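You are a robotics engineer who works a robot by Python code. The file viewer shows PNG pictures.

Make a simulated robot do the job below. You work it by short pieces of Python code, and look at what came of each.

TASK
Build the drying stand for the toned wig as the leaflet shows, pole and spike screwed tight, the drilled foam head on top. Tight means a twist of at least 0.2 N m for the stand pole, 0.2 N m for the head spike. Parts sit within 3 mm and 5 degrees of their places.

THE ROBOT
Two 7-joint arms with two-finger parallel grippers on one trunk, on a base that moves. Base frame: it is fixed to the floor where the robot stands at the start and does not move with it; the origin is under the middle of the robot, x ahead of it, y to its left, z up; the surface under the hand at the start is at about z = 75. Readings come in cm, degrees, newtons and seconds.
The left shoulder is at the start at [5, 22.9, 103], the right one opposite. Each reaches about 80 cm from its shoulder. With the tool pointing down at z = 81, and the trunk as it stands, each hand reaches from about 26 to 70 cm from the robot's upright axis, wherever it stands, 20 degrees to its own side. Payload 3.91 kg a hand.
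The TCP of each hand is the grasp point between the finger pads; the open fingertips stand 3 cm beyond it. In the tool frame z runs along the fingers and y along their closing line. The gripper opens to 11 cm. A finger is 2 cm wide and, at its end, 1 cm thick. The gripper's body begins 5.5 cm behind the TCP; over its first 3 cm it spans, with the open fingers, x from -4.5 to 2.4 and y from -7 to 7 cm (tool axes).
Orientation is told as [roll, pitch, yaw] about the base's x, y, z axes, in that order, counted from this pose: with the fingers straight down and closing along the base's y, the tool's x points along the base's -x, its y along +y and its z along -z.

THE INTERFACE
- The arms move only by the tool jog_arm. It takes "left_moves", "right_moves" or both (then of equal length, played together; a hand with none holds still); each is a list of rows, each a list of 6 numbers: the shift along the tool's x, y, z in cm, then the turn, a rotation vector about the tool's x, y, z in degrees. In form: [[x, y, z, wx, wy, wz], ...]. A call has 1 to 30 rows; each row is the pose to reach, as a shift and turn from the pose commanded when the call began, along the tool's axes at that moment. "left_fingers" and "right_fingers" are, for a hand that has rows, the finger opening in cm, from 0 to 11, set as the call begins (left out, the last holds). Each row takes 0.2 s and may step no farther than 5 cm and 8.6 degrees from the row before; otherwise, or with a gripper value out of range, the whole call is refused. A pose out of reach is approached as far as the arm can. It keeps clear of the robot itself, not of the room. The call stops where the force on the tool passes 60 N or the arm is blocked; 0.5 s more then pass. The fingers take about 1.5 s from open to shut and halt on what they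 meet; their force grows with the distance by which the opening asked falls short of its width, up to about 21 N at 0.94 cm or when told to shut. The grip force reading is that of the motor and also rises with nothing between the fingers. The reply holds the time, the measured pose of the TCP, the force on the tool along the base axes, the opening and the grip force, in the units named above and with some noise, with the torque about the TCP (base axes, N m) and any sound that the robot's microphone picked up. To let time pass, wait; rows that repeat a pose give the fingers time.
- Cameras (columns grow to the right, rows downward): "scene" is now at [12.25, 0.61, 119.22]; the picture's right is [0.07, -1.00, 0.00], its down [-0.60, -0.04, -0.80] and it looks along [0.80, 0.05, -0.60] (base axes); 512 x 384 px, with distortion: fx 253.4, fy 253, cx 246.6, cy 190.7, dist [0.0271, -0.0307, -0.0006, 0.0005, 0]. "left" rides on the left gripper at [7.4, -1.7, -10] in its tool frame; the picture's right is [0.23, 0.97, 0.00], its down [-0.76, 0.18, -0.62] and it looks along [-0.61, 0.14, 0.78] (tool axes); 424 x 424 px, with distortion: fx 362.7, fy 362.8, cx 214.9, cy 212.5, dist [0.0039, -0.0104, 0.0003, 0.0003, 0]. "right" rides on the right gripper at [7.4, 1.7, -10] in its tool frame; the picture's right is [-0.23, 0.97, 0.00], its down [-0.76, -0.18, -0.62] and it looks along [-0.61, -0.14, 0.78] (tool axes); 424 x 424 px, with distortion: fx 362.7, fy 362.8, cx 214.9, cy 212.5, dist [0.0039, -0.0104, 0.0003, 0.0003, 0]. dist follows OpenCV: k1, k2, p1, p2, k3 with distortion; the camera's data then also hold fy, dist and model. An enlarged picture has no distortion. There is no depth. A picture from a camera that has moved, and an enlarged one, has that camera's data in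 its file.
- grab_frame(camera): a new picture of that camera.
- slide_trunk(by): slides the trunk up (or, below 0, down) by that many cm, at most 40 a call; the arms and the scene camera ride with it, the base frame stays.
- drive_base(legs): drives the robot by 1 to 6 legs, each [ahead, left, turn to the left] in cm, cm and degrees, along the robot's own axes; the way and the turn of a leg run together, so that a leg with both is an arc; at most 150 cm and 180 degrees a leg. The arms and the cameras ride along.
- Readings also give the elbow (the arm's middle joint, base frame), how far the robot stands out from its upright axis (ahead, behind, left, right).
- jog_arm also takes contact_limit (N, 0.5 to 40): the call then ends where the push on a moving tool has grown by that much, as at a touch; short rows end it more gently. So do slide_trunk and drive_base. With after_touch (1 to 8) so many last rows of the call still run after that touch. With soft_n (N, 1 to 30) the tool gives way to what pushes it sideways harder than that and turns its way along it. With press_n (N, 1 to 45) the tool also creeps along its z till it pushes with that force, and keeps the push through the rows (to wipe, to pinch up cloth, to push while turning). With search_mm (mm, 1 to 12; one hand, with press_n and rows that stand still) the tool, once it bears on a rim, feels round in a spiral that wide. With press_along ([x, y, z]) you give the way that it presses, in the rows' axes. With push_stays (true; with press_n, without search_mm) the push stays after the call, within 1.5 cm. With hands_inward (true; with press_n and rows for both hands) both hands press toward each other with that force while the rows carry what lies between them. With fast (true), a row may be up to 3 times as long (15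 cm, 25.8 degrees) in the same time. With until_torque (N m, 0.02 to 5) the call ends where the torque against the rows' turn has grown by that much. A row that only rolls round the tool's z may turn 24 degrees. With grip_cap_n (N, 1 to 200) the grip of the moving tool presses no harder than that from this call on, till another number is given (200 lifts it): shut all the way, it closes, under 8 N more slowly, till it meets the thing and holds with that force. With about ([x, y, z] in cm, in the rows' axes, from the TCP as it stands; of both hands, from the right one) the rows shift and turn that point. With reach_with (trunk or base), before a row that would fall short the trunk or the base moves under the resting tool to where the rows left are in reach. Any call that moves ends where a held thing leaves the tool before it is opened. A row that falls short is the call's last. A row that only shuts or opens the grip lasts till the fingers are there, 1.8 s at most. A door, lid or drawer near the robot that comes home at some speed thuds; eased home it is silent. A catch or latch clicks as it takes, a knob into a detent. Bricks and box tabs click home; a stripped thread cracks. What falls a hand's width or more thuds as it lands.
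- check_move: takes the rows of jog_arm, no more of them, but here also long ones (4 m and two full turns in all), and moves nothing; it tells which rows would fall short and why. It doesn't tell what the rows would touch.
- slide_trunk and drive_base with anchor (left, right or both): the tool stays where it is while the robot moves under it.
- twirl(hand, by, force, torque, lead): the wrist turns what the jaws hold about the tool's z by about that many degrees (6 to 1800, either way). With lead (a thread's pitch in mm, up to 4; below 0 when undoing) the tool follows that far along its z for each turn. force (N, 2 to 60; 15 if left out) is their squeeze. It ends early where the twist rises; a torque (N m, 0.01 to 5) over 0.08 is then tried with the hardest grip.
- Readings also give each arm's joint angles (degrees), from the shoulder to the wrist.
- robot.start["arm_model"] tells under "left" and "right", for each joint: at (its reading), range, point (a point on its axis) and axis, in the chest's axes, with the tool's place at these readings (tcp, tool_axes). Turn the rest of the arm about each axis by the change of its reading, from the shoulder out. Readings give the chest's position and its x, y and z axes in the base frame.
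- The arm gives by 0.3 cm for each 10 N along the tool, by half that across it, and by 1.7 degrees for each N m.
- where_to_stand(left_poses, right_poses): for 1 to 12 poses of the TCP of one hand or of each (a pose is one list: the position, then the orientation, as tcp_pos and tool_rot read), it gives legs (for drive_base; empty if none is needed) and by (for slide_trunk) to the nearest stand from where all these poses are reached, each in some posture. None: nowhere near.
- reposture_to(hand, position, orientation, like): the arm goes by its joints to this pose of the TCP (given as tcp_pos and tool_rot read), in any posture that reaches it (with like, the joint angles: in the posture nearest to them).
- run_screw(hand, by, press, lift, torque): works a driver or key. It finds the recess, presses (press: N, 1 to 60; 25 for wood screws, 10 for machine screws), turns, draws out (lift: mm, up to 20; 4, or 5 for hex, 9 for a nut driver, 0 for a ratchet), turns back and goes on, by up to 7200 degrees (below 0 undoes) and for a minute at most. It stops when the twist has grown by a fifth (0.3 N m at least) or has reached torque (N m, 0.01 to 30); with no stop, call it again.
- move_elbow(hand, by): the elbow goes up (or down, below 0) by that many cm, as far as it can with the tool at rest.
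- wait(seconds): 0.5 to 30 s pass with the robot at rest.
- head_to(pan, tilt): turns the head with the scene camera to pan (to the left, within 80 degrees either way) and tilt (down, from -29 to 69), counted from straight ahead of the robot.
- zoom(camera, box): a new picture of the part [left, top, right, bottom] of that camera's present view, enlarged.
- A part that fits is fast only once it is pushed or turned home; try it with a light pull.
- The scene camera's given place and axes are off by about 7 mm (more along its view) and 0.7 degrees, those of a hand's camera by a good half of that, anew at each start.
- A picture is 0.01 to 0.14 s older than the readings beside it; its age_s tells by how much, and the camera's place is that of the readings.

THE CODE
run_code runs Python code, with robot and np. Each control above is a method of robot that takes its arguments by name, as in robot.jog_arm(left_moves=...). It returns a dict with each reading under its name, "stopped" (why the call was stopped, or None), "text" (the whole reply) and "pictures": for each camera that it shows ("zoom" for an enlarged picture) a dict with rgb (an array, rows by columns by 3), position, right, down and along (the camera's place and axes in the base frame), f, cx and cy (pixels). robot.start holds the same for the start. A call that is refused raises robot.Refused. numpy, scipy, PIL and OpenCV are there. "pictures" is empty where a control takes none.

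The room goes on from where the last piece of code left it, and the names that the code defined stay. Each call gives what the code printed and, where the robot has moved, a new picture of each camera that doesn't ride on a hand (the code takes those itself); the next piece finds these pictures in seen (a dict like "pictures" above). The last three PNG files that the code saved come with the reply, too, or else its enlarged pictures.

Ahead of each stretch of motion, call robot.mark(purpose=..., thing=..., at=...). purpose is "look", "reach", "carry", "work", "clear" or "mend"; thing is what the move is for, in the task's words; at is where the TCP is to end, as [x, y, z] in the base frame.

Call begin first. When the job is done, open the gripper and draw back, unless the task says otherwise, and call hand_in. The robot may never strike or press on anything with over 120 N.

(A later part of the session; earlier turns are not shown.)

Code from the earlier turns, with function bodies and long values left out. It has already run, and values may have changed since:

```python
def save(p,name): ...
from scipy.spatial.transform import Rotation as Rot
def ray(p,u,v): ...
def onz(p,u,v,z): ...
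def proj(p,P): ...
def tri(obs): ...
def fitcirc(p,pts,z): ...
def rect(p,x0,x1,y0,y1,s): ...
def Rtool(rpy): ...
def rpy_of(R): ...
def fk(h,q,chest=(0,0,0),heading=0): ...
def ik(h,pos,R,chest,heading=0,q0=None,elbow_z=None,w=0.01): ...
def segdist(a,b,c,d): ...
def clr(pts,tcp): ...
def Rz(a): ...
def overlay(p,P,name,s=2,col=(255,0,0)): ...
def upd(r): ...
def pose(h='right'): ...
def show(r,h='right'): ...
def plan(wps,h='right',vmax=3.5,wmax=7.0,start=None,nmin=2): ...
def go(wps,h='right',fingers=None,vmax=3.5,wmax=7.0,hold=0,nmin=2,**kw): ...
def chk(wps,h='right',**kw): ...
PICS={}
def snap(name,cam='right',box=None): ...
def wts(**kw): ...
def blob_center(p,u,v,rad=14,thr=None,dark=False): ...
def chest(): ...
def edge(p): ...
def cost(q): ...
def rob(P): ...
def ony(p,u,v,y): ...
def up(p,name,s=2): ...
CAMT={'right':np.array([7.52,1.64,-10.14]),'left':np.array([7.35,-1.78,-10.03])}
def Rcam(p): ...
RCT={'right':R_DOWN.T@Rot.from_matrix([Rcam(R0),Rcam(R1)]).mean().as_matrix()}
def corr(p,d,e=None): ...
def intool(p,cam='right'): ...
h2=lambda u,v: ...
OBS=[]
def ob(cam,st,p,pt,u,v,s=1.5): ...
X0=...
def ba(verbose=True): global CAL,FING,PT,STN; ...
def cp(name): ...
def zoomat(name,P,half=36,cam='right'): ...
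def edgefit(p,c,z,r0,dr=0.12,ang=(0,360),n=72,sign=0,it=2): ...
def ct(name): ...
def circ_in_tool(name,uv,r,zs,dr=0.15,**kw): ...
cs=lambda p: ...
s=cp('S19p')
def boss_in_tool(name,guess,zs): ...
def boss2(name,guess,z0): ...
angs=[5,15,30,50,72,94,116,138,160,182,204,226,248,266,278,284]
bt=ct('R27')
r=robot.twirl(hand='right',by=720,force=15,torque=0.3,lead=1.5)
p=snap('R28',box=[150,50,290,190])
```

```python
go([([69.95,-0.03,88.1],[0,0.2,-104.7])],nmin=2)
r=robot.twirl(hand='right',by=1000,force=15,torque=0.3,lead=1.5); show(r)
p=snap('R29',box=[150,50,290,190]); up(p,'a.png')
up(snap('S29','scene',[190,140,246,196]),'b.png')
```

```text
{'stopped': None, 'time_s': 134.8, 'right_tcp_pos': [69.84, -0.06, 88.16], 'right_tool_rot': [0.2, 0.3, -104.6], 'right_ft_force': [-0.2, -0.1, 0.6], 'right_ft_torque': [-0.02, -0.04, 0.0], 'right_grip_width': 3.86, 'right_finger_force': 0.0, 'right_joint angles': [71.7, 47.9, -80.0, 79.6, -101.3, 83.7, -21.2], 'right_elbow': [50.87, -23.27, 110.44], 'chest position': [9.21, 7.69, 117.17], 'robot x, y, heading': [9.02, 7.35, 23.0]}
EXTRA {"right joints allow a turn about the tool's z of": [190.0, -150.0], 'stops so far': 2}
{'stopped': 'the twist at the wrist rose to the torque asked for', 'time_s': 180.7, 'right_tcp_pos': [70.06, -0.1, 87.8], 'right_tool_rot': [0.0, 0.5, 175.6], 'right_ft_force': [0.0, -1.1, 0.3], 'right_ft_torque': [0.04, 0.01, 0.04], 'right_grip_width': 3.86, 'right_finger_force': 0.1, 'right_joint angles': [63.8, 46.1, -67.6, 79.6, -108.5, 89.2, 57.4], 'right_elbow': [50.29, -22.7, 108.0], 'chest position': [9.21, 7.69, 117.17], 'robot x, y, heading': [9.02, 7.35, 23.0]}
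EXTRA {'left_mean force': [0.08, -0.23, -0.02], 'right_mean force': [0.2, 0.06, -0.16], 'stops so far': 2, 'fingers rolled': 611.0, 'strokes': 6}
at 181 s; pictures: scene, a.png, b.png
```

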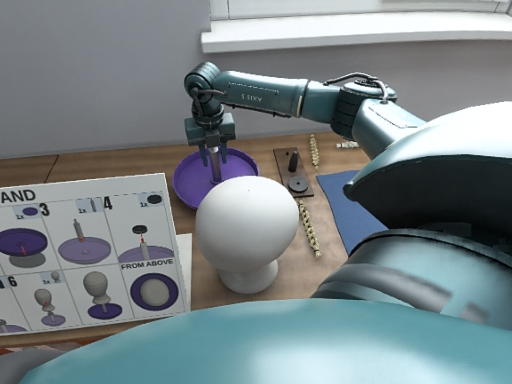

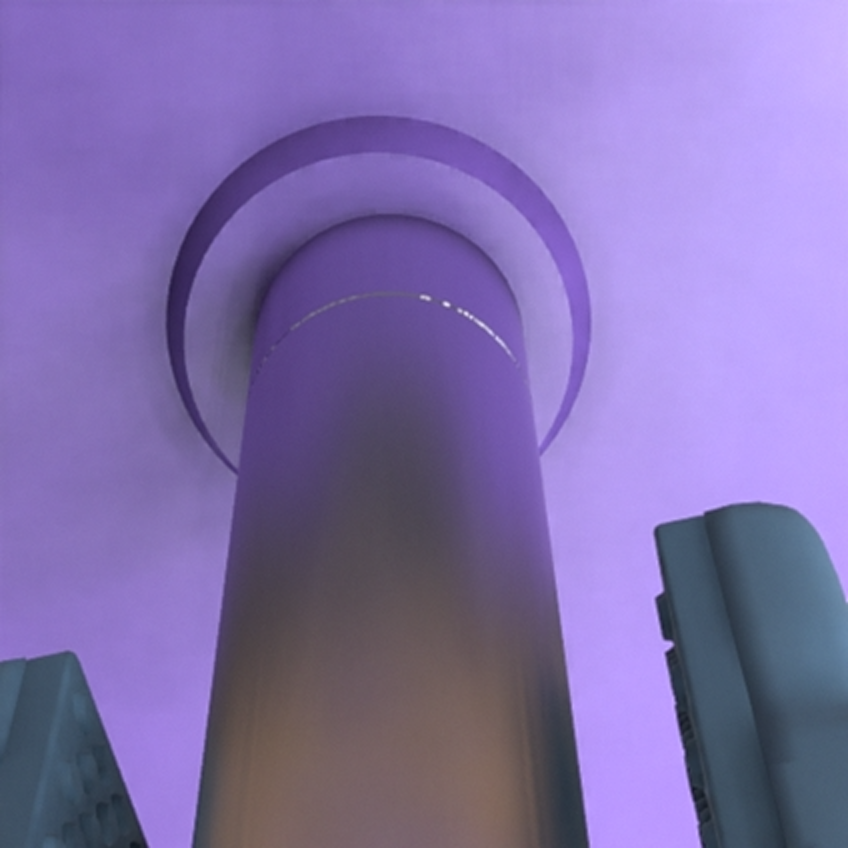

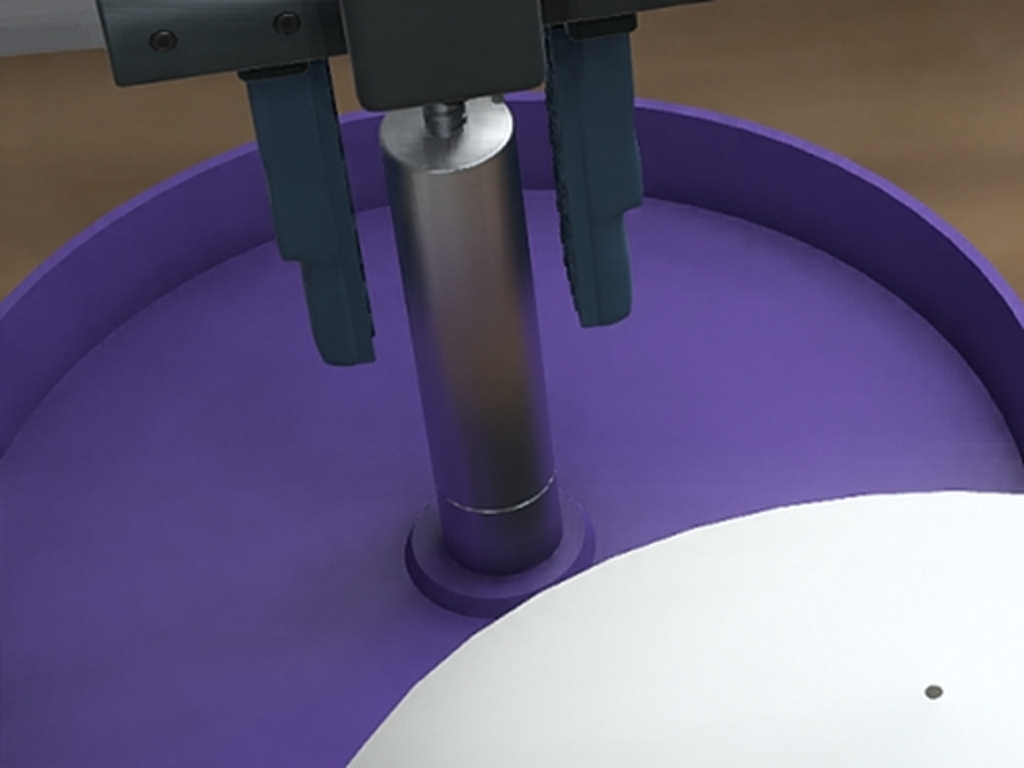

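```python
D=PT['disc']
robot.mark(purpose='reach',thing='black disc',at=[float(D[0]),float(D[1]),79.3])
p0=pose()[0]
wp=[([p0[0],p0[1],93],[0,0,175]),([69,-3,97.5],[0,0,175]),([64,-17,94],[0,0,172]),([D[0],D[1],84],[0,0,170])]
chk(wp)
go(wp,fingers=8,hold=1)
save(snap('R30'),'a.png'); up(zoomat('R30d',D,half=80),'b.png')
up(snap('S30','scene',[190,120,262,192]),'c.png')
```

```text
13 every row is in reach
{'stopped': None, 'time_s': 184.0, 'right_tcp_pos': [62.48, -22.07, 83.98], 'right_tool_rot': [0.0, -0.1, 169.7], 'right_ft_force': [-0.6, -0.5, 0.9], 'right_ft_torque': [0.01, 0.01, -0.01], 'right_grip_width': 8.04, 'right_finger_force': 0.1, 'right_joint angles': [46.3, 82.3, -67.6, 97.0, -98.2, 70.0, 48.2], 'right_elbow': [39.35, -37.74, 113.98], 'chest position': [9.21, 7.69, 117.17], 'robot x, y, heading': [9.02, 7.35, 23.0]}
EXTRA {"right joints allow a turn about the tool's z of": [120.0, -220.0], 'stops so far': 2}
at 184 s; pictures: scene, a.png, b.png, c.png
```

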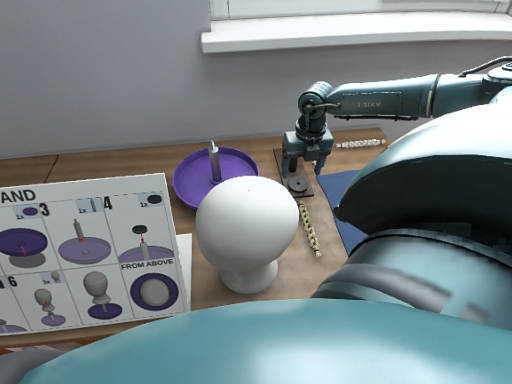

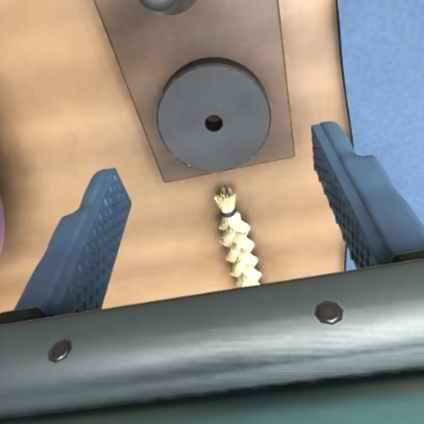

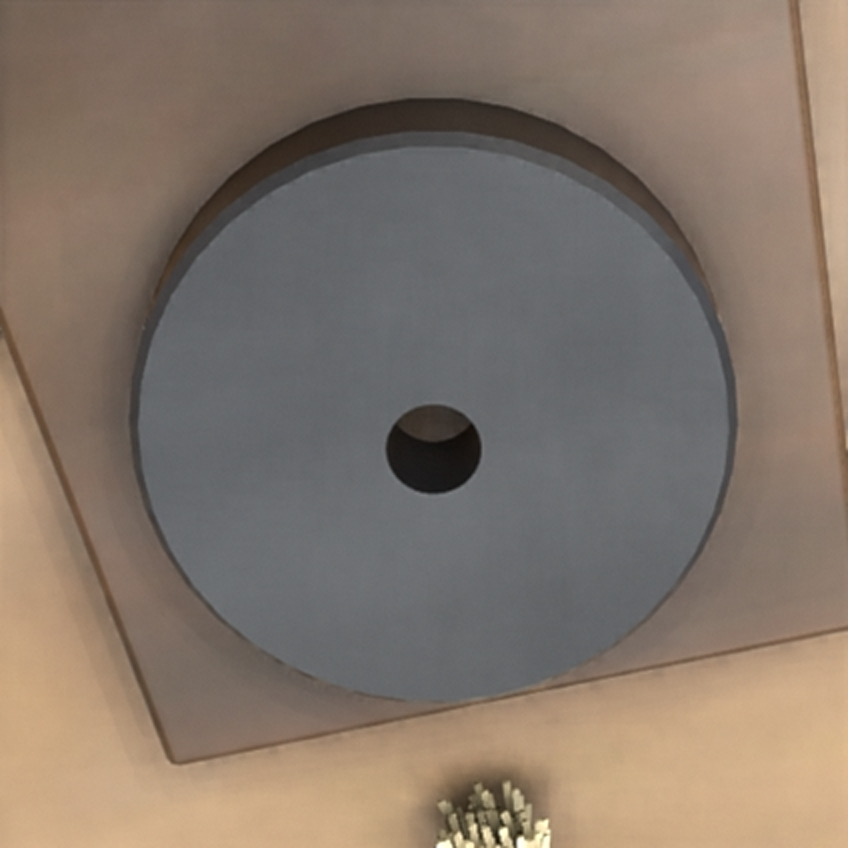

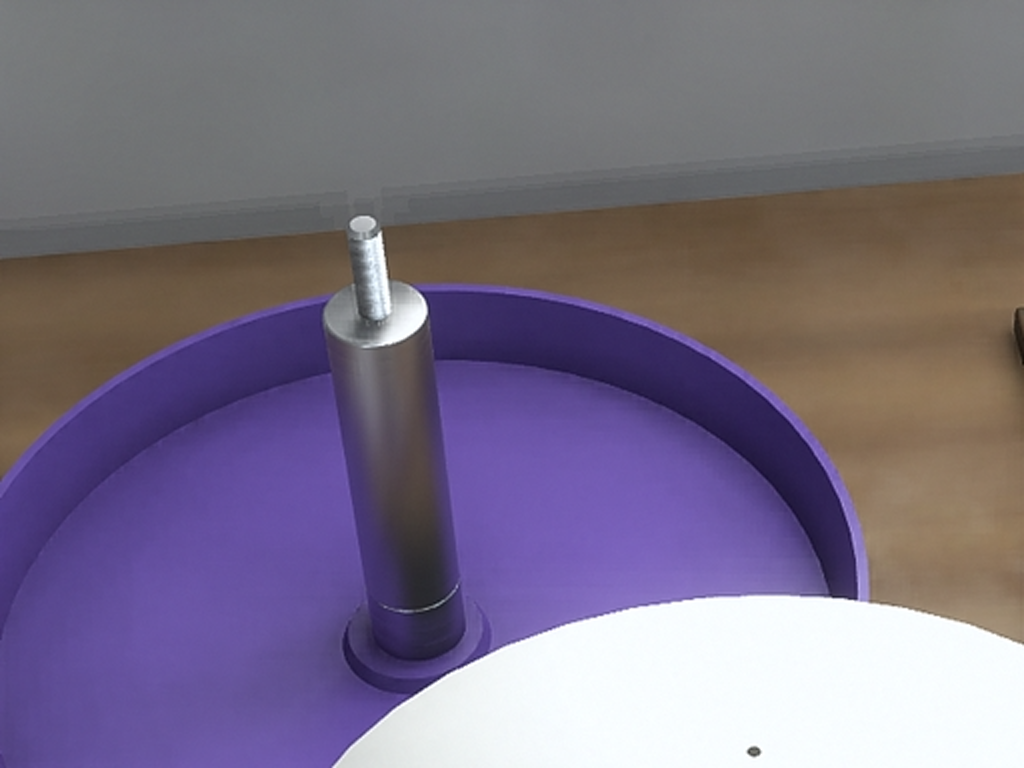

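```python
b=cp('R30d'); z=77.2
c,rh,_,res=edgefit(b,onz(b,*h2(434,449),z),z,0.47,0.08,sign=1); uv=proj(b,[c[0],c[1],z])[0]; print(uv,rh,res)
ob('right','r30',PICS['R30d'],'disc',uv[0],uv[1],0.7)
ba()
b=cp('R30d'); z=PT['disc'][2]
print(edgefit(b,PT['disc'],z,0.47,0.08,sign=1), edgefit(b,PT['disc'],z-0.1,3.0,0.1,ang=(80,110),n=10),np.linalg.norm(onz(b,*h2(130,425),z-.1)-onz(b,*h2(737,420),z-.1)))
bt=ct('R30d')
for z in (6.5,6.7,6.9): print(z,edgefit(bt,onz(bt,*h2(434,449),z),z,0.47,0.08,sign=1))
s=cp('S30'); 
def onaxis(p,u,v,xy):
    o,d=ray(p,u,v); t=((np.array(xy)-o[:2])@d[:2])/(d[:2]@d[:2]); return o+t*d
print(onaxis(s,*h2(363,224),(69.93,-0.03)),onaxis(s,*h2(376,313),(69.93,-0.03)),onaxis(s,*h2(419,622),(69.93,-0.03)))
```

```text
[216.371 224.458] 0.4547 0.0026
cost 17.383795314278586 n 223
right [ 0.138 -0.219 -0.421  0.02  -0.067  0.09 ] [0.034 0.047 0.091 0.123 0.107 0.092]
left [ 0.16  -0.301 -0.048  0.181  0.057  0.117] [0.2   0.211 0.231 0.182 0.169 0.235]
scene [ 0.054 -0.323 -0.185  0.25  -0.221  0.033] [0.203 0.239 0.217 0.187 0.158 0.165]
disc [ 62.479 -22.071  77.449] [0.046 0.045 0.108]
dot [ 43.435  -1.167 102.837] [0.138 0.11  0.222]
polesh [ 75.943 -24.463  87.222] [0.134 0.064 0.21 ]
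poletip [ 76.067 -24.473  89.756] [0.145 0.067 0.192]
spike [ 69.28  -23.307  83.222] [0.11  0.08  0.199]
stud [69.847 -0.074 80.034] [0.075 0.043 0.147]
trayhole [79.701 35.441 75.883] [0.182 0.076 0.419]
fing [-0.008  0.111  0.001]
big [] [ 0.528 -0.507  0.304  0.807 -0.163  0.171 -0.002 -2.125 -0.09   0.048
 -0.025  1.204 -0.009  0.186]
stn {'r2': array([-0.03, -0.08, -0.02])}
Traceback (most recent call last):
  File "code61", line 7, in <module>
    print(edgefit(b,PT['disc'],z,0.47,0.08,sign=1), edgefit(b,PT['disc'],z-0.1,3.0,0.1,ang=(80,110),n=10),np.linalg.norm(onz(b,*h2(130,425),z-.1)-onz(b,*h2(737,420),z-.1)))
                                                    ~~~~~~~^^^^^^^^^^^^^^^^^^^^^^^^^^^^^^^^^^^^^^^^^^^^^^
  File "code35", line 17, in edgefit
    s=least_squares(lambda x:np.linalg.norm(P-x[:2],axis=1)-x[2],[c[0],c[1],r0],loss='cauchy',f_scale=0.01)
  File "code35", line 17, in <lambda>
    s=least_squares(lambda x:np.linalg.norm(P-x[:2],axis=1)-x[2],[c[0],c[1],r0],loss='cauchy',f_scale=0.01)
                                            ~^~~~~~
ValueError: operands could not be broadcast together with shapes (0,) (2,)
at 184 s; pictures: none, as the robot has not moved
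```

```python
b=cp('R30d'); z=PT['disc'][2]
print(edgefit(b,PT['disc'],z,0.45,0.08,sign=1),np.linalg.norm(onz(b,*h2(130,425),z-.1)-onz(b,*h2(737,420),z-.1)))
bt=ct('R30d')
for z in (6.4,6.6,6.8): print(z,edgefit(bt,onz(bt,*h2(434,449),z),z,0.45,0.08,sign=1),np.linalg.norm(onz(bt,*h2(130,425),z+.1)-onz(bt,*h2(737,420),z+.1)))
s=cp('S30'); 
def onaxis(p,u,v,xy):
    o,d=ray(p,u,v); t=((np.array(xy)-o[:2])@d[:2])/(d[:2]@d[:2]); return o+t*d
print(onaxis(s,*h2(363,224),(69.9,-0.03)),onaxis(s,*h2(376,313),(69.9,-0.03)),onaxis(s,*h2(419,622),(69.9,-0.03)))
```

```text
(array([ 62.429, -22.095]), 0.4489, 72, 0.002) 5.70660007718232
6.4 (array([0.457, 0.067]), 0.4418, 72, 0.002) 5.624577019502288
6.6 (array([0.369, 0.047]), 0.4477, 72, 0.0024) 5.6914035364761775
6.8 (array([0.279, 0.025]), 0.4529, 72, 0.0026) 5.758230053450068
[69.903 -0.006 92.213] [69.9   -0.029 89.551] [69.895 -0.067 78.798]
at 184 s; pictures: none, as the robot has not moved
```

```python
seen_=set(); rows_=[]
for k,p in PICS.items():
    if p['cam']=='right' and k!='_tmp':
        key=tuple(np.round(p['position'],2))
        if key in seen_: continue
        seen_.add(key); d=p['position']-p['tcp']; rows_.append((p['Rt'],d))
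        print(k,np.round(rpy_of(p['Rt']),1),p['Rt'].T@d,np.round(np.degrees(Rot.from_matrix(Rcam(p)@RCT['right'].T@p['Rt'].T).as_rotvec()),2))
```

```text
R2 [-0.   0.2  9.9] [  7.463   1.763 -10.264] [-0.11  0.04  0.15]
R3f [ 0.   0.1 10.2] [  7.612   1.671 -10.117] [-0.02 -0.01 -0.01]
R4f [-0.   0.2 10.3] [  7.645   1.525 -10.083] [-0.06 -0.1   0.05]
R5f [-0.   0.2 10.3] [  7.431   1.639 -10.104] [-0.1  -0.03 -0.06]
R6 [ 0.1  0.  -0.1] [  7.583   1.704 -10.157] [-0.09 -0.08  0.17]
R7s [ 0.2  0.  -0.8] [  7.623   1.609 -10.174] [-0.25 -0.03  0.12]
R8 [-0.1  0.3  0.1] [  7.441   1.525 -10.194] [-0.14 -0.25  0.12]
R9 [-0.  -0.2  0.1] [  7.552   1.733 -10.036] [ 0.02 -0.11  0.13]
R10 [-0.  -0.2  0.1] [  7.642   1.553 -10.237] [-0.06 -0.1   0.09]
R11h [-0.1 -0.3 -0.4] [  7.399   1.65  -10.062] [0.01 0.15 0.16]
R12h [-0.1 -0.3 -0.4] [  7.45    1.77  -10.062] [-0.04  0.03  0.03]
R13h [-0.1 -0.3 -0.4] [  7.499   1.64  -10.162] [0.06 0.08 0.04]
R14h [-0.1  0.2  0.1] [  7.392   1.665 -10.117] [-0.01 -0.04  0.03]
R15h [-0.2  0.3  0.1] [  7.63    1.738 -10.206] [-0.04 -0.12  0.12]
R16h [-0.1  0.2  0.1] [  7.573   1.665 -10.247] [ 0.06 -0.13  0.09]
R17 [-0.1  0.1  0.1] [  7.555   1.746 -10.11 ] [-0.08 -0.02  0.04]
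R18 [0.2 0.1 1.1] [  7.519   1.61  -10.101] [-0.2  -0.15  0.14]
R19 [ 0.1 -0.2  0.2] [  7.629   1.584 -10.064] [-0.21 -0.07  0.06]
R20 [ 0.1 -0.2  0.1] [  7.552   1.611 -10.114] [-0.13 -0.07  0.11]
R21 [ 0.1 -0.2  0.2] [  7.669   1.695 -10.174] [-0.17 -0.09  0.07]
R22 [-0.3  0.5 -0.2] [  7.585   1.541 -10.162] [-0.09 -0.22  0.02]
R23 [ 0.  -0.2 -0.2] [  7.651   1.663 -10.097] [-0.06 -0.19 -0.04]
R24 [ 0.1 -0.2 -0.2] [  7.59    1.701 -10.244] [-0.23 -0.09 -0.07]
R25 [ 0.  -0.2 -0.2] [ 7.491  1.674 -9.986] [-0.03 -0.01 -0.04]
R26 [ 0.   0.1 75.5] [  7.468   2.009 -10.077] [ 0.06 -0.3   0.05]
R27 [-0.1 -0.3 75.8] [  7.539   1.981 -10.173] [ 0.1  -0.07  0.06]
R28 [   0.     1.  -104.7] [  7.157   1.539 -10.147] [-0.08  0.1   0.08]
R29 [  0.    0.5 175.6] [  7.036   1.752 -10.409] [0.15 0.02 0.14]
R30 [  0.   -0.1 169.7] [  7.185   1.659 -10.233] [0.17 0.12 0.12]
at 184 s; pictures: none, as the robot has not moved
```

```python
CAMT['right']=np.array([7.37,1.70,-10.0]); BIAS=np.array([-0.19,-0.05,0.15])
ob('scene','s30',PICS['S30'],'ptop',*h2(363,224),1); X0['ptop']=[69.9,0,92.2]; OBS.pop()
ba()
bt=ct('R30d'); b=cp('R30d')
print(edgefit(b,PT['disc'],PT['disc'][2],0.45,0.08,sign=1))
for z in (6.4,6.6,6.8): print(z,edgefit(bt,onz(bt,*h2(434,449),z),z,0.45,0.08,sign=1),np.linalg.norm(onz(bt,*h2(130,425),z+.1)-onz(bt,*h2(737,420),z+.1)))
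print(pose()[1].T@(PT['disc']-pose()[0]-BIAS))
bt=ct('R21')
for z in (9.0,9.3,9.6): print('pole',z,edgefit(bt,(0,0),z,1.25,0.3,ang=(-60,80),n=50))
```

```text
cost 17.22278485906372 n 223
right [ 0.009 -0.267 -0.497 -0.052  0.073  0.137] [0.034 0.047 0.091 0.122 0.107 0.093]
left [ 0.157 -0.294 -0.074  0.204  0.023  0.057] [0.199 0.21  0.232 0.183 0.169 0.233]
scene [ 0.101 -0.356 -0.167  0.244 -0.239  0.15 ] [0.204 0.24  0.218 0.188 0.159 0.165]
disc [ 62.473 -22.085  77.419] [0.046 0.047 0.108]
dot [ 43.428  -1.199 102.875] [0.138 0.111 0.223]
polesh [ 75.928 -24.512  87.2  ] [0.136 0.066 0.21 ]
poletip [ 76.063 -24.53   89.726] [0.148 0.069 0.193]
spike [ 69.242 -23.33   83.238] [0.109 0.08  0.199]
stud [69.758 -0.104 80.177] [0.075 0.043 0.148]
trayhole [79.665 35.396 75.874] [0.184 0.077 0.421]
fing [-0.017  0.077  0.001]
big [] [-0.093 -0.391 -0.309  0.829  0.012  0.021  0.04  -2.444  0.203 -0.056
  0.185  1.005 -0.65   0.223]
stn {}
(array([ 62.491, -22.033]), 0.4511, 72, 0.0025)
6.4 (array([0.434, 0.073]), 0.44, 72, 0.0025) 5.590656427871401
6.6 (array([0.344, 0.053]), 0.4446, 72, 0.0025) 5.657519570312987
6.8 (array([0.255, 0.032]), 0.4507, 72, 0.0024) 5.724382712754577
[ 0.185 -0.067  6.711]
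pole 9.0 (array([0.174, 0.023]), 1.2219, 50, 0.0017)
pole 9.3 (array([ 0.053, -0.006]), 1.2414, 50, 0.0018)
pole 9.6 (array([-0.067, -0.034]), 1.2607, 50, 0.0016)
at 184 s; pictures: none, as the robot has not moved
```

```python
rows=[[0.1,0.01,0.7,0,0,0],[0.22,0.02,2.0,0,0,0],[0.27,0.03,3.3,0,0,0],[0.27,0.03,4.2,0,0,0],[0.27,0.03,4.6,0,0,0]]
r=robot.jog_arm(right_moves=rows,right_fingers=7.0); show(r)
up(snap('R31',box=[114,70,314,270]),'a.png'); bt=ct('R31')
for z in (1.9,2.1,2.3): print(z,edgefit(bt,onz(bt,*proj(bt,[0,0,2.1])[0],z),z,0.45,0.2,sign=1))
```

```text
{'stopped': None, 'time_s': 185.4, 'right_tcp_pos': [62.76, -21.94, 79.52], 'right_tool_rot': [0.0, -0.1, 169.7], 'right_ft_force': [0.1, -0.2, 0.3], 'right_ft_torque': [0.01, 0.01, 0.0], 'right_grip_width': 7.01, 'right_finger_force': 0.1, 'right_joint angles': [42.9, 78.2, -69.4, 91.7, -100.3, 64.8, 47.3], 'right_elbow': [40.02, -36.78, 111.76], 'chest position': [9.21, 7.69, 117.17], 'robot x, y, heading': [9.02, 7.35, 23.0]}
EXTRA {"right joints allow a turn about the tool's z of": [120.0, -220.0], 'stops so far': 2}
1.9 (array([0.217, 0.112]), 0.4342, 72, 0.0023)
2.1 (array([0.089, 0.084]), 0.441, 72, 0.0023)
2.3 (array([-0.037,  0.056]), 0.4483, 72, 0.0021)
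at 185 s; pictures: scene, a.png
```

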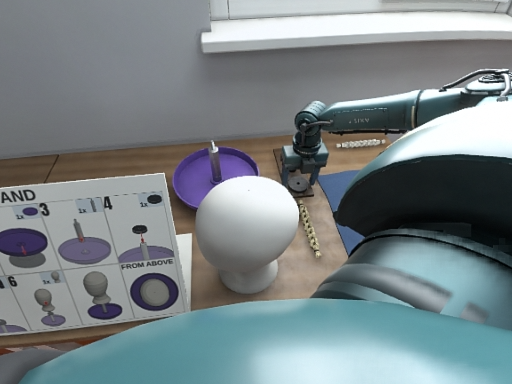

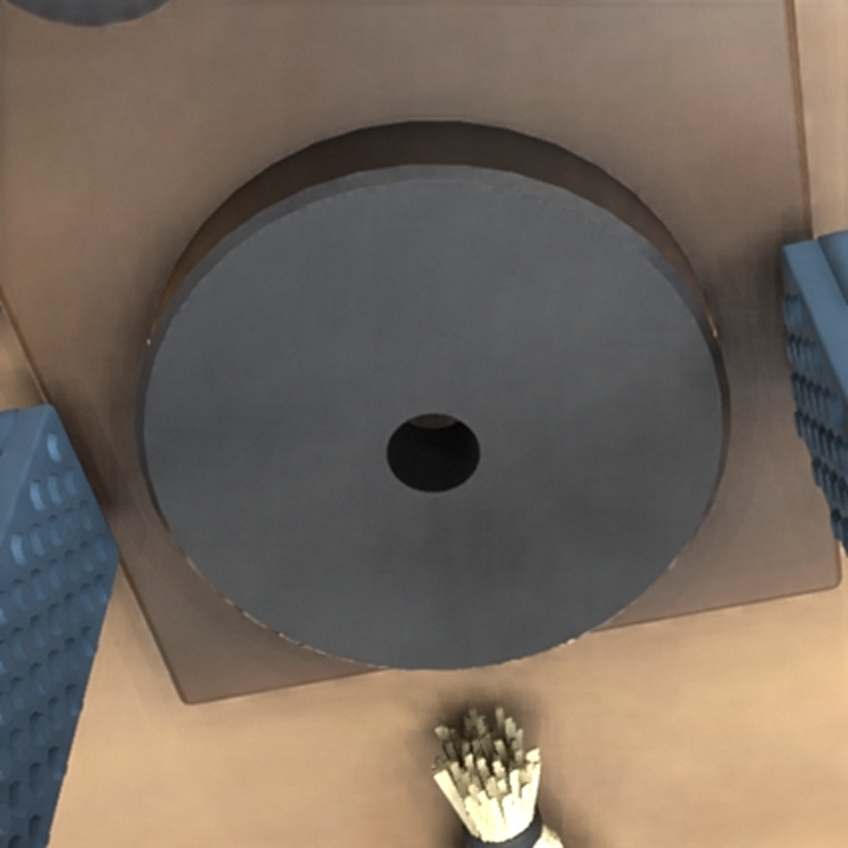

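```python
r=robot.jog_arm(right_moves=[[0,0.04,0.15,0,0,0]]*3,right_fingers=0); show(r)
robot.mark(purpose='carry',thing='black disc',at=[70.0,0,92.8])
p0=pose()[0]
if 5.2<r['right_grip_width']<5.9:
    wp=[([p0[0],p0[1],83],[0,0,170]),([63,-17,93],[0,0,170]),([65.3,-5,97],[0,0,170]),([65.9,0.3,97],[0,0,170])]
    go(wp,hold=2)
    up(snap('R32'),'a.png')
```

```text
{'stopped': None, 'time_s': 186.4, 'right_tcp_pos': [62.68, -22.05, 79.48], 'right_tool_rot': [-0.1, -0.1, 169.7], 'right_ft_force': [0.2, 0.1, -0.1], 'right_ft_torque': [0.01, 0.02, 0.0], 'right_grip_width': 5.68, 'right_finger_force': 20.7, 'right_joint angles': [42.8, 78.3, -69.5, 91.7, -100.1, 64.6, 47.2], 'right_elbow': [40.18, -36.58, 111.88], 'chest position': [9.21, 7.69, 117.17], 'robot x, y, heading': [9.02, 7.35, 23.0]}
EXTRA {'left_mean force': [-0.06, 0.15, -0.05], 'right_mean force': [0.16, 0.26, 0.07], "right joints allow a turn about the tool's z of": [120.0, -220.0], 'stops so far': 2}
{'stopped': None, 'time_s': 189.3, 'right_tcp_pos': [65.93, 0.47, 96.72], 'right_tool_rot': [0.1, 0.0, 170.2], 'right_ft_force': [0.8, -0.6, 0.3], 'right_ft_torque': [-0.01, 0.05, -0.01], 'right_grip_width': 5.68, 'right_finger_force': 20.7, 'right_joint angles': [70.3, 50.9, -64.3, 93.8, -101.7, 100.7, 71.9], 'right_elbow': [50.32, -24.82, 110.64], 'chest position': [9.21, 7.59, 116.94], 'robot x, y, heading': [9.02, 7.35, 23.0]}
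EXTRA {'left_mean force': [-0.1, 0.03, 0.1], 'right_mean force': [0.23, -0.01, -0.26], "right joints allow a turn about the tool's z of": [100.0, -240.0], 'stops so far': 2}
at 189 s; pictures: scene, a.png
```

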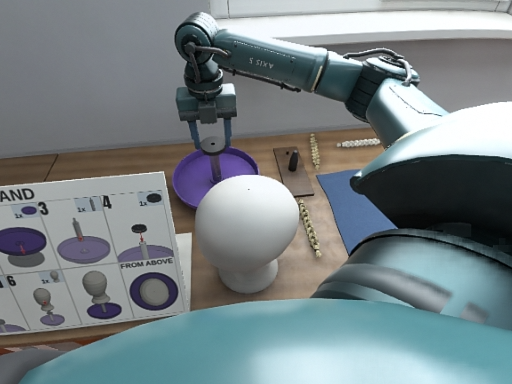

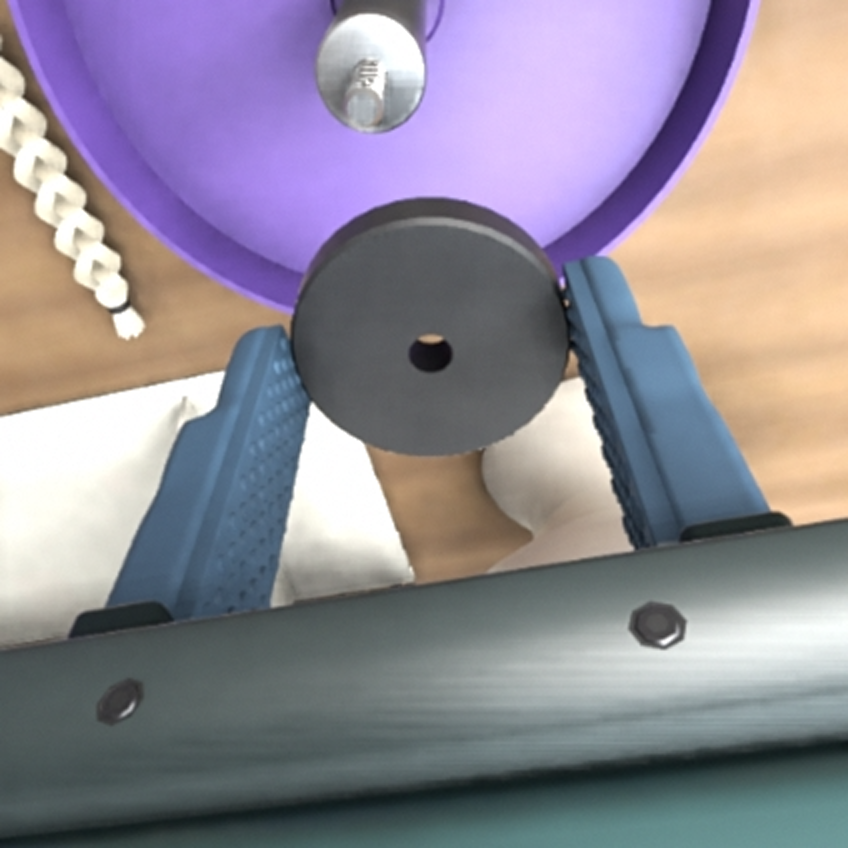

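```python
up(snap('R32p',box=[146,0,226,80]),'a.png'); up(snap('R32h',box=[175,135,255,215]),'b.png')
bt=ct('R32h')
for z in (2.0,2.15,2.3): print('hole',z,edgefit(bt,onz(bt,*proj(bt,[0,0,2.15])[0],z),z,0.45,0.15))
bt=ct('R32p')
for z in (7.1,7.4,7.7):
    c=onz(ct('R32'),*h2(371,72),z); print('shoulder',z,edgefit(bt,c,z,1.25,0.12,sign=-1))
b=cp('R32p')
for z in (89.2,89.5,89.8):
    c=onz(cp('R32'),*h2(371,72),z); print('shoulder room',z,edgefit(b,c,z,1.25,0.12,sign=-1))
```

```text
hole 2.0 (array([0.151, 0.065]), 0.4437, 72, 0.0006)
hole 2.15 (array([0.056, 0.044]), 0.4492, 72, 0.0006)
hole 2.3 (array([-0.039,  0.022]), 0.4547, 72, 0.0005)
shoulder 7.1 (array([ 4.337, -0.275]), 1.1795, 70, 0.0086)
shoulder 7.4 (array([ 4.275, -0.312]), 1.2003, 70, 0.0084)
shoulder 7.7 (array([ 4.215, -0.348]), 1.2203, 69, 0.0086)
shoulder room 89.2 (array([69.646, -0.059]), 1.2147, 69, 0.0086)
shoulder room 89.5 (array([69.7  , -0.106]), 1.1948, 70, 0.0086)
shoulder room 89.8 (array([69.754, -0.153]), 1.1736, 70, 0.0092)
at 189 s; pictures: a.png, b.png
```

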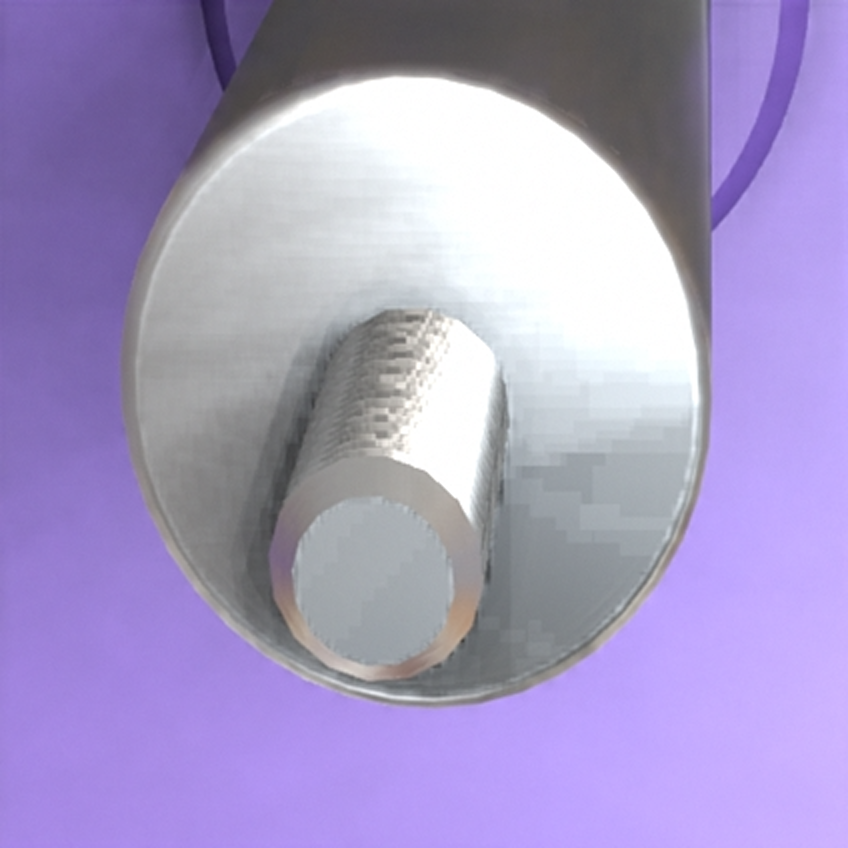

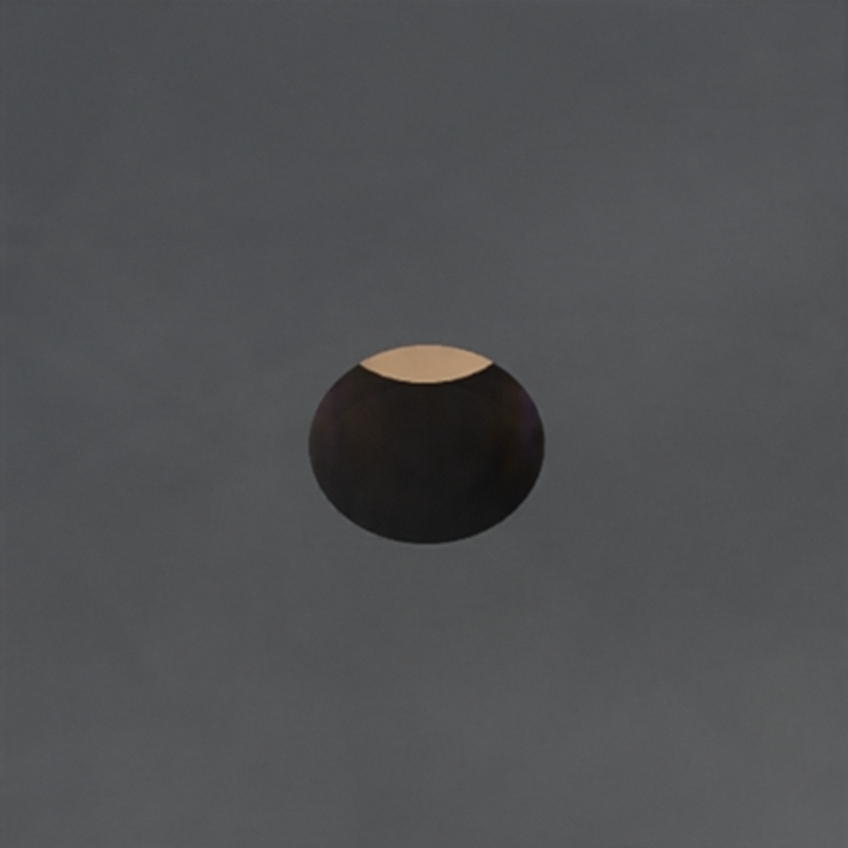

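```python
bt=ct('R32p'); print([onz(bt,*h2(373,581),z) for z in (4.6,4.8,5.0)])
tip=onz(bt,*h2(373,581),4.8); d=tip-np.array([0.045,0.04,3.37+0.35]); print(d)
rows=[[float(d[0]*f),float(d[1]*f),float(d[2]*g),0,0,0] for f,g in [(0.15,0),(0.45,0.05),(0.75,0.2),(0.94,0.5),(1,0.85),(1,1),(1,1)]]
r=robot.jog_arm(right_moves=rows); show(r)
up(snap('R33',box=[165,15,265,115]),'a.png'); up(snap('S33','scene',[185,118,245,178]),'b.png')
print(PICS['R33']['position']-pose()[1]@CAMT['right'],rpy_of(Rcam(PICS['R33'])@RCT['right'].T))
```

```text
[array([ 4.291, -0.308,  4.6  ]), array([ 4.243, -0.337,  4.8  ]), array([ 4.195, -0.365,  5.   ])]
[ 4.198 -0.377  1.08 ]
{'stopped': None, 'time_s': 190.8, 'right_tcp_pos': [70.0, 0.06, 95.86], 'right_tool_rot': [0.1, 0.3, 170.2], 'right_ft_force': [-0.1, -1.3, 0.3], 'right_ft_torque': [0.01, 0.02, 0.0], 'right_grip_width': 5.68, 'right_finger_force': 21.3, 'right_joint angles': [71.6, 47.3, -65.3, 82.3, -104.2, 98.8, 64.0], 'right_elbow': [51.06, -23.12, 110.58], 'chest position': [9.21, 7.59, 116.94], 'robot x, y, heading': [9.02, 7.35, 23.0]}
EXTRA {"right joints allow a turn about the tool's z of": [110.0, -230.0], 'stops so far': 2}
[69.876 -0.066 95.929] [ -0.      0.361 170.388]
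at 191 s; pictures: scene, a.png, b.png
```

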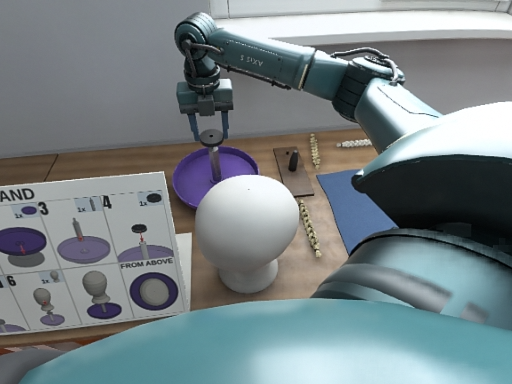

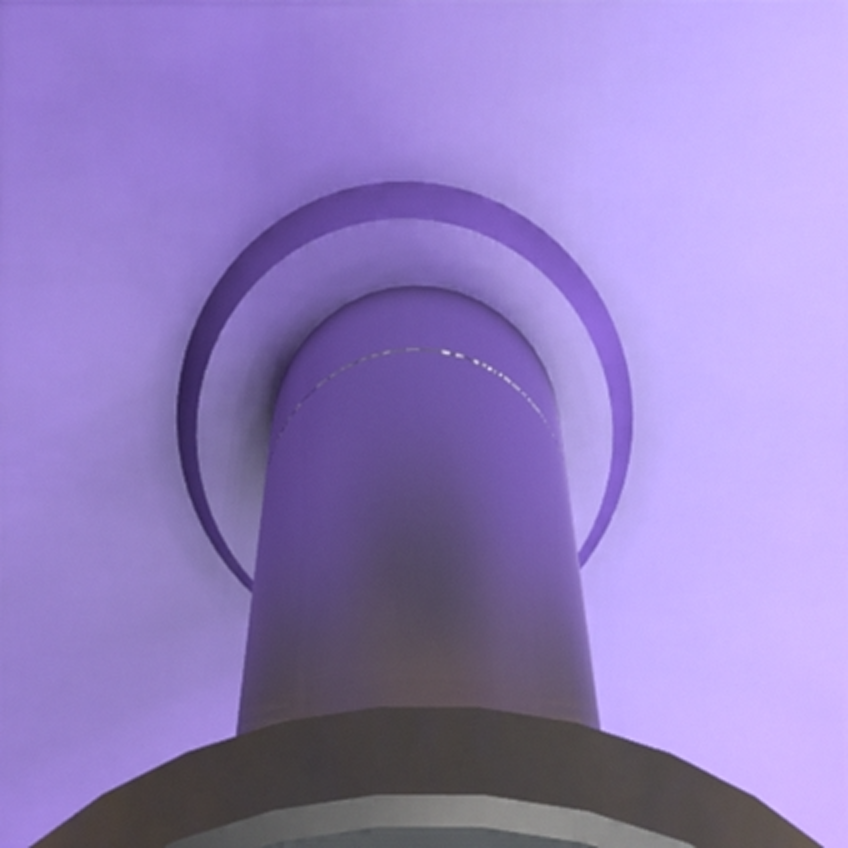

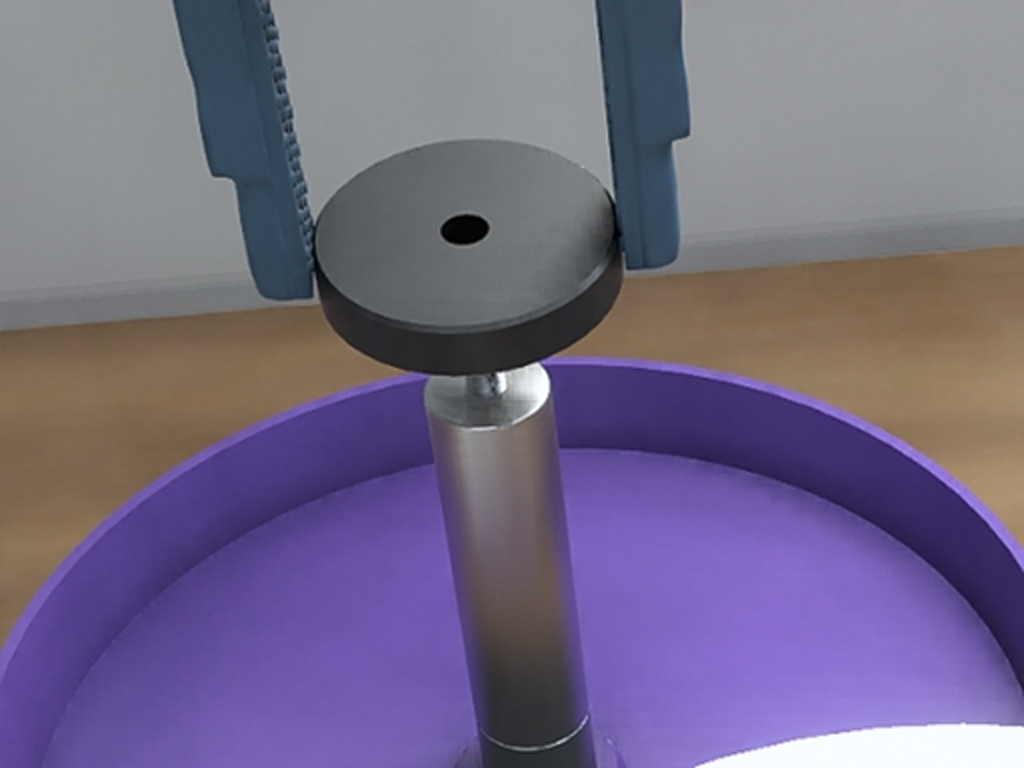

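```python
bt=ct('R33')
for z in (17.1,17.4,17.7):
    c0=onz(bt,*h2(415,287),z)[:2]+np.array([-1.22,-0.28]); print(z,edgefit(bt,c0,z,1.25,0.08,ang=(-55,80),n=50,sign=1))
print(pose()[1].T@np.array([0,0,-1.]))
s=cp('S33'); s0=cp('S30')
print('hole',onaxis(s,*h2(465,229),(69.8,-0.1)),'shoulder',onaxis(s,*h2(487,392),(69.8,-0.1)),'S30',onaxis(s0,*h2(363,224),(69.8,-0.1)),onaxis(s0,*h2(376,313),(69.8,-0.1)))
```

```text
17.1 (array([-0.082, -0.021]), 1.2546, 49, 0.0021)
17.4 (array([-0.172, -0.041]), 1.2706, 49, 0.0026)
17.7 (array([-0.259, -0.063]), 1.2853, 49, 0.0035)
[-0.005 -0.002  1.   ]
hole [69.805 -0.058 93.578] shoulder [69.806 -0.053 89.617] S30 [69.806 -0.055 92.327] [69.803 -0.074 89.671]
at 191 s; pictures: none, as the robot has not moved
```

```python
rows=[[-0.13,-0.02,0.1,0,0,0]]+[[-0.13,-0.02,z,0,0,0] for z in (0.3,0.5,0.7,1.0,1.4,1.8,2.2,2.5,2.7,2.9,3.1,3.3)]
r=robot.jog_arm(right_moves=rows,contact_limit=3.5); show(r)
up(snap('R34',box=[145,100,285,240]),'a.png'); up(snap('S34','scene',[185,118,245,178]),'b.png')
```

```text
{'stopped': "stopped in row 9 (right hand): the force on the tool changed by as much as was asked; the commanded pose now lies on the row's line, as far along as the tool got", 'time_s': 193.2, 'right_tcp_pos': [70.03, 0.01, 93.84], 'right_tool_rot': [0.2, 0.4, 170.2], 'right_ft_force': [4.1, -0.1, -1.8], 'right_ft_torque': [0.01, -0.07, 0.01], 'right_grip_width': 5.68, 'right_finger_force': 21.1, 'right_joint angles': [69.6, 47.2, -66.0, 82.2, -105.2, 96.5, 63.9], 'right_elbow': [50.75, -23.15, 110.1], 'chest position': [9.25, 7.59, 116.93], 'robot x, y, heading': [9.02, 7.35, 23.0]}
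EXTRA {"right joints allow a turn about the tool's z of": [110.0, -230.0], 'stops so far': 2, 'stopped in row 9 (right hand)': "the force on the tool changed by as much as was asked; the commanded pose now lies on the row's line, as far along as the tool got"}
at 193 s; pictures: scene, a.png, b.png
```

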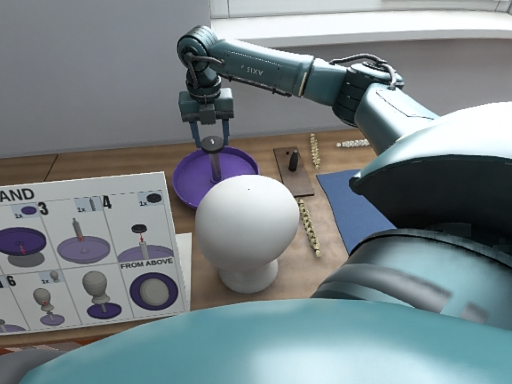

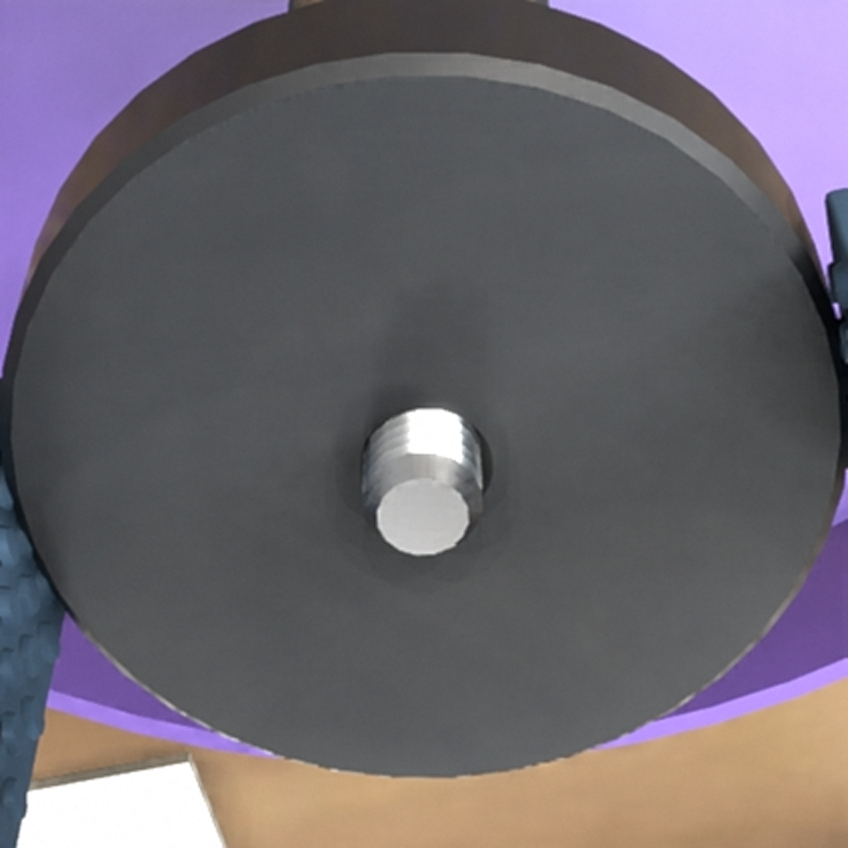

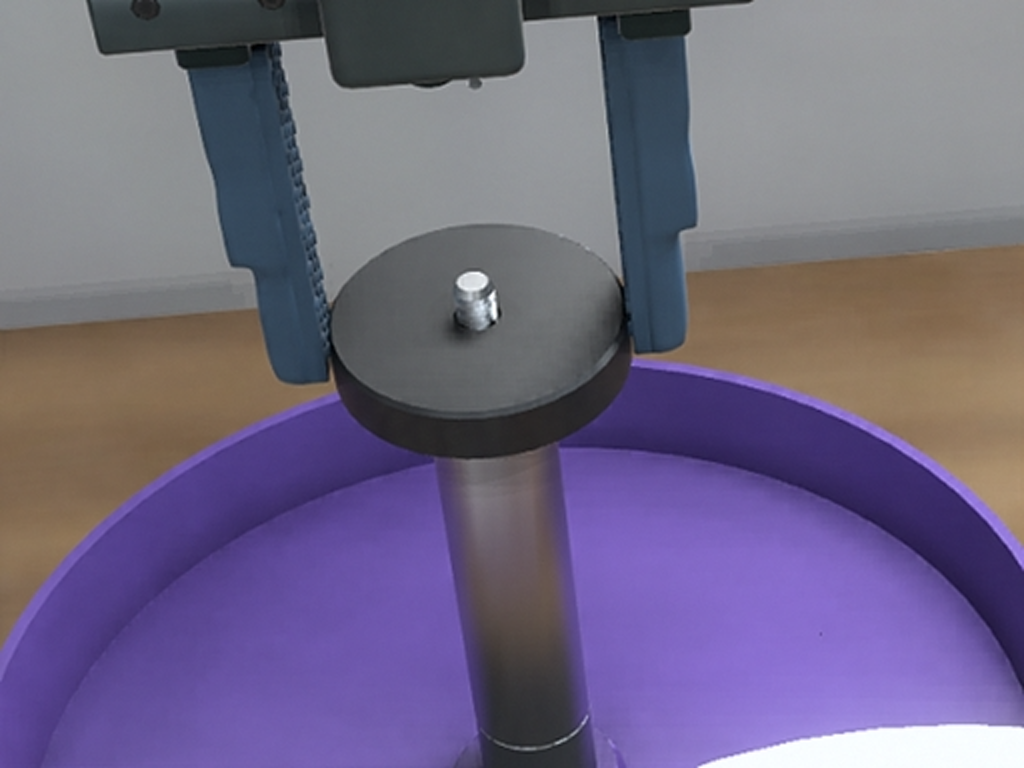

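```python
r=robot.jog_arm(right_moves=[[0.07,0.01,0.1,0,0,0],[0.1,0.02,0.3,0,0,0]]); show(r)
r=robot.jog_arm(right_moves=[[0,0,z,0,0,0] for z in (0.2,0.4,0.55,0.7,0.85,1.0,1.15)],contact_limit=4); show(r)
up(snap('R35',box=[145,100,285,240]),'a.png'); up(snap('S35','scene',[185,118,245,178]),'b.png')
```

```text
{'stopped': None, 'time_s': 193.8, 'right_tcp_pos': [70.06, 0.06, 93.71], 'right_tool_rot': [0.2, 0.5, 170.2], 'right_ft_force': [3.4, -0.4, 0.3], 'right_ft_torque': [-0.02, -0.04, 0.01], 'right_grip_width': 5.68, 'right_finger_force': 20.8, 'right_joint angles': [69.5, 47.2, -66.0, 82.2, -105.3, 96.4, 63.9], 'right_elbow': [50.75, -23.15, 110.1], 'chest position': [9.22, 7.59, 116.94], 'robot x, y, heading': [9.02, 7.35, 23.0]}
EXTRA {"right joints allow a turn about the tool's z of": [110.0, -230.0], 'stops so far': 2}
{'stopped': "stopped in row 5 (right hand): the force on the tool changed by as much as was asked; the commanded pose now lies on the row's line, as far along as the tool got", 'time_s': 195.3, 'right_tcp_pos': [70.0, -0.05, 93.07], 'right_tool_rot': [0.0, 0.3, 170.3], 'right_ft_force': [-0.1, -0.3, 0.6], 'right_ft_torque': [-0.02, -0.01, -0.02], 'right_grip_width': 5.68, 'right_finger_force': 20.9, 'right_joint angles': [69.0, 47.1, -66.1, 81.7, -105.5, 95.8, 63.6], 'right_elbow': [50.84, -22.94, 109.79], 'chest position': [9.2, 7.59, 116.93], 'robot x, y, heading': [9.02, 7.35, 23.0]}
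EXTRA {"right joints allow a turn about the tool's z of": [110.0, -230.0], 'stops so far': 2, 'stopped in row 5 (right hand)': "the force on the tool changed by as much as was asked; the commanded pose now lies on the row's line, as far along as the tool got"}
at 195 s; pictures: scene, a.png, b.png
```

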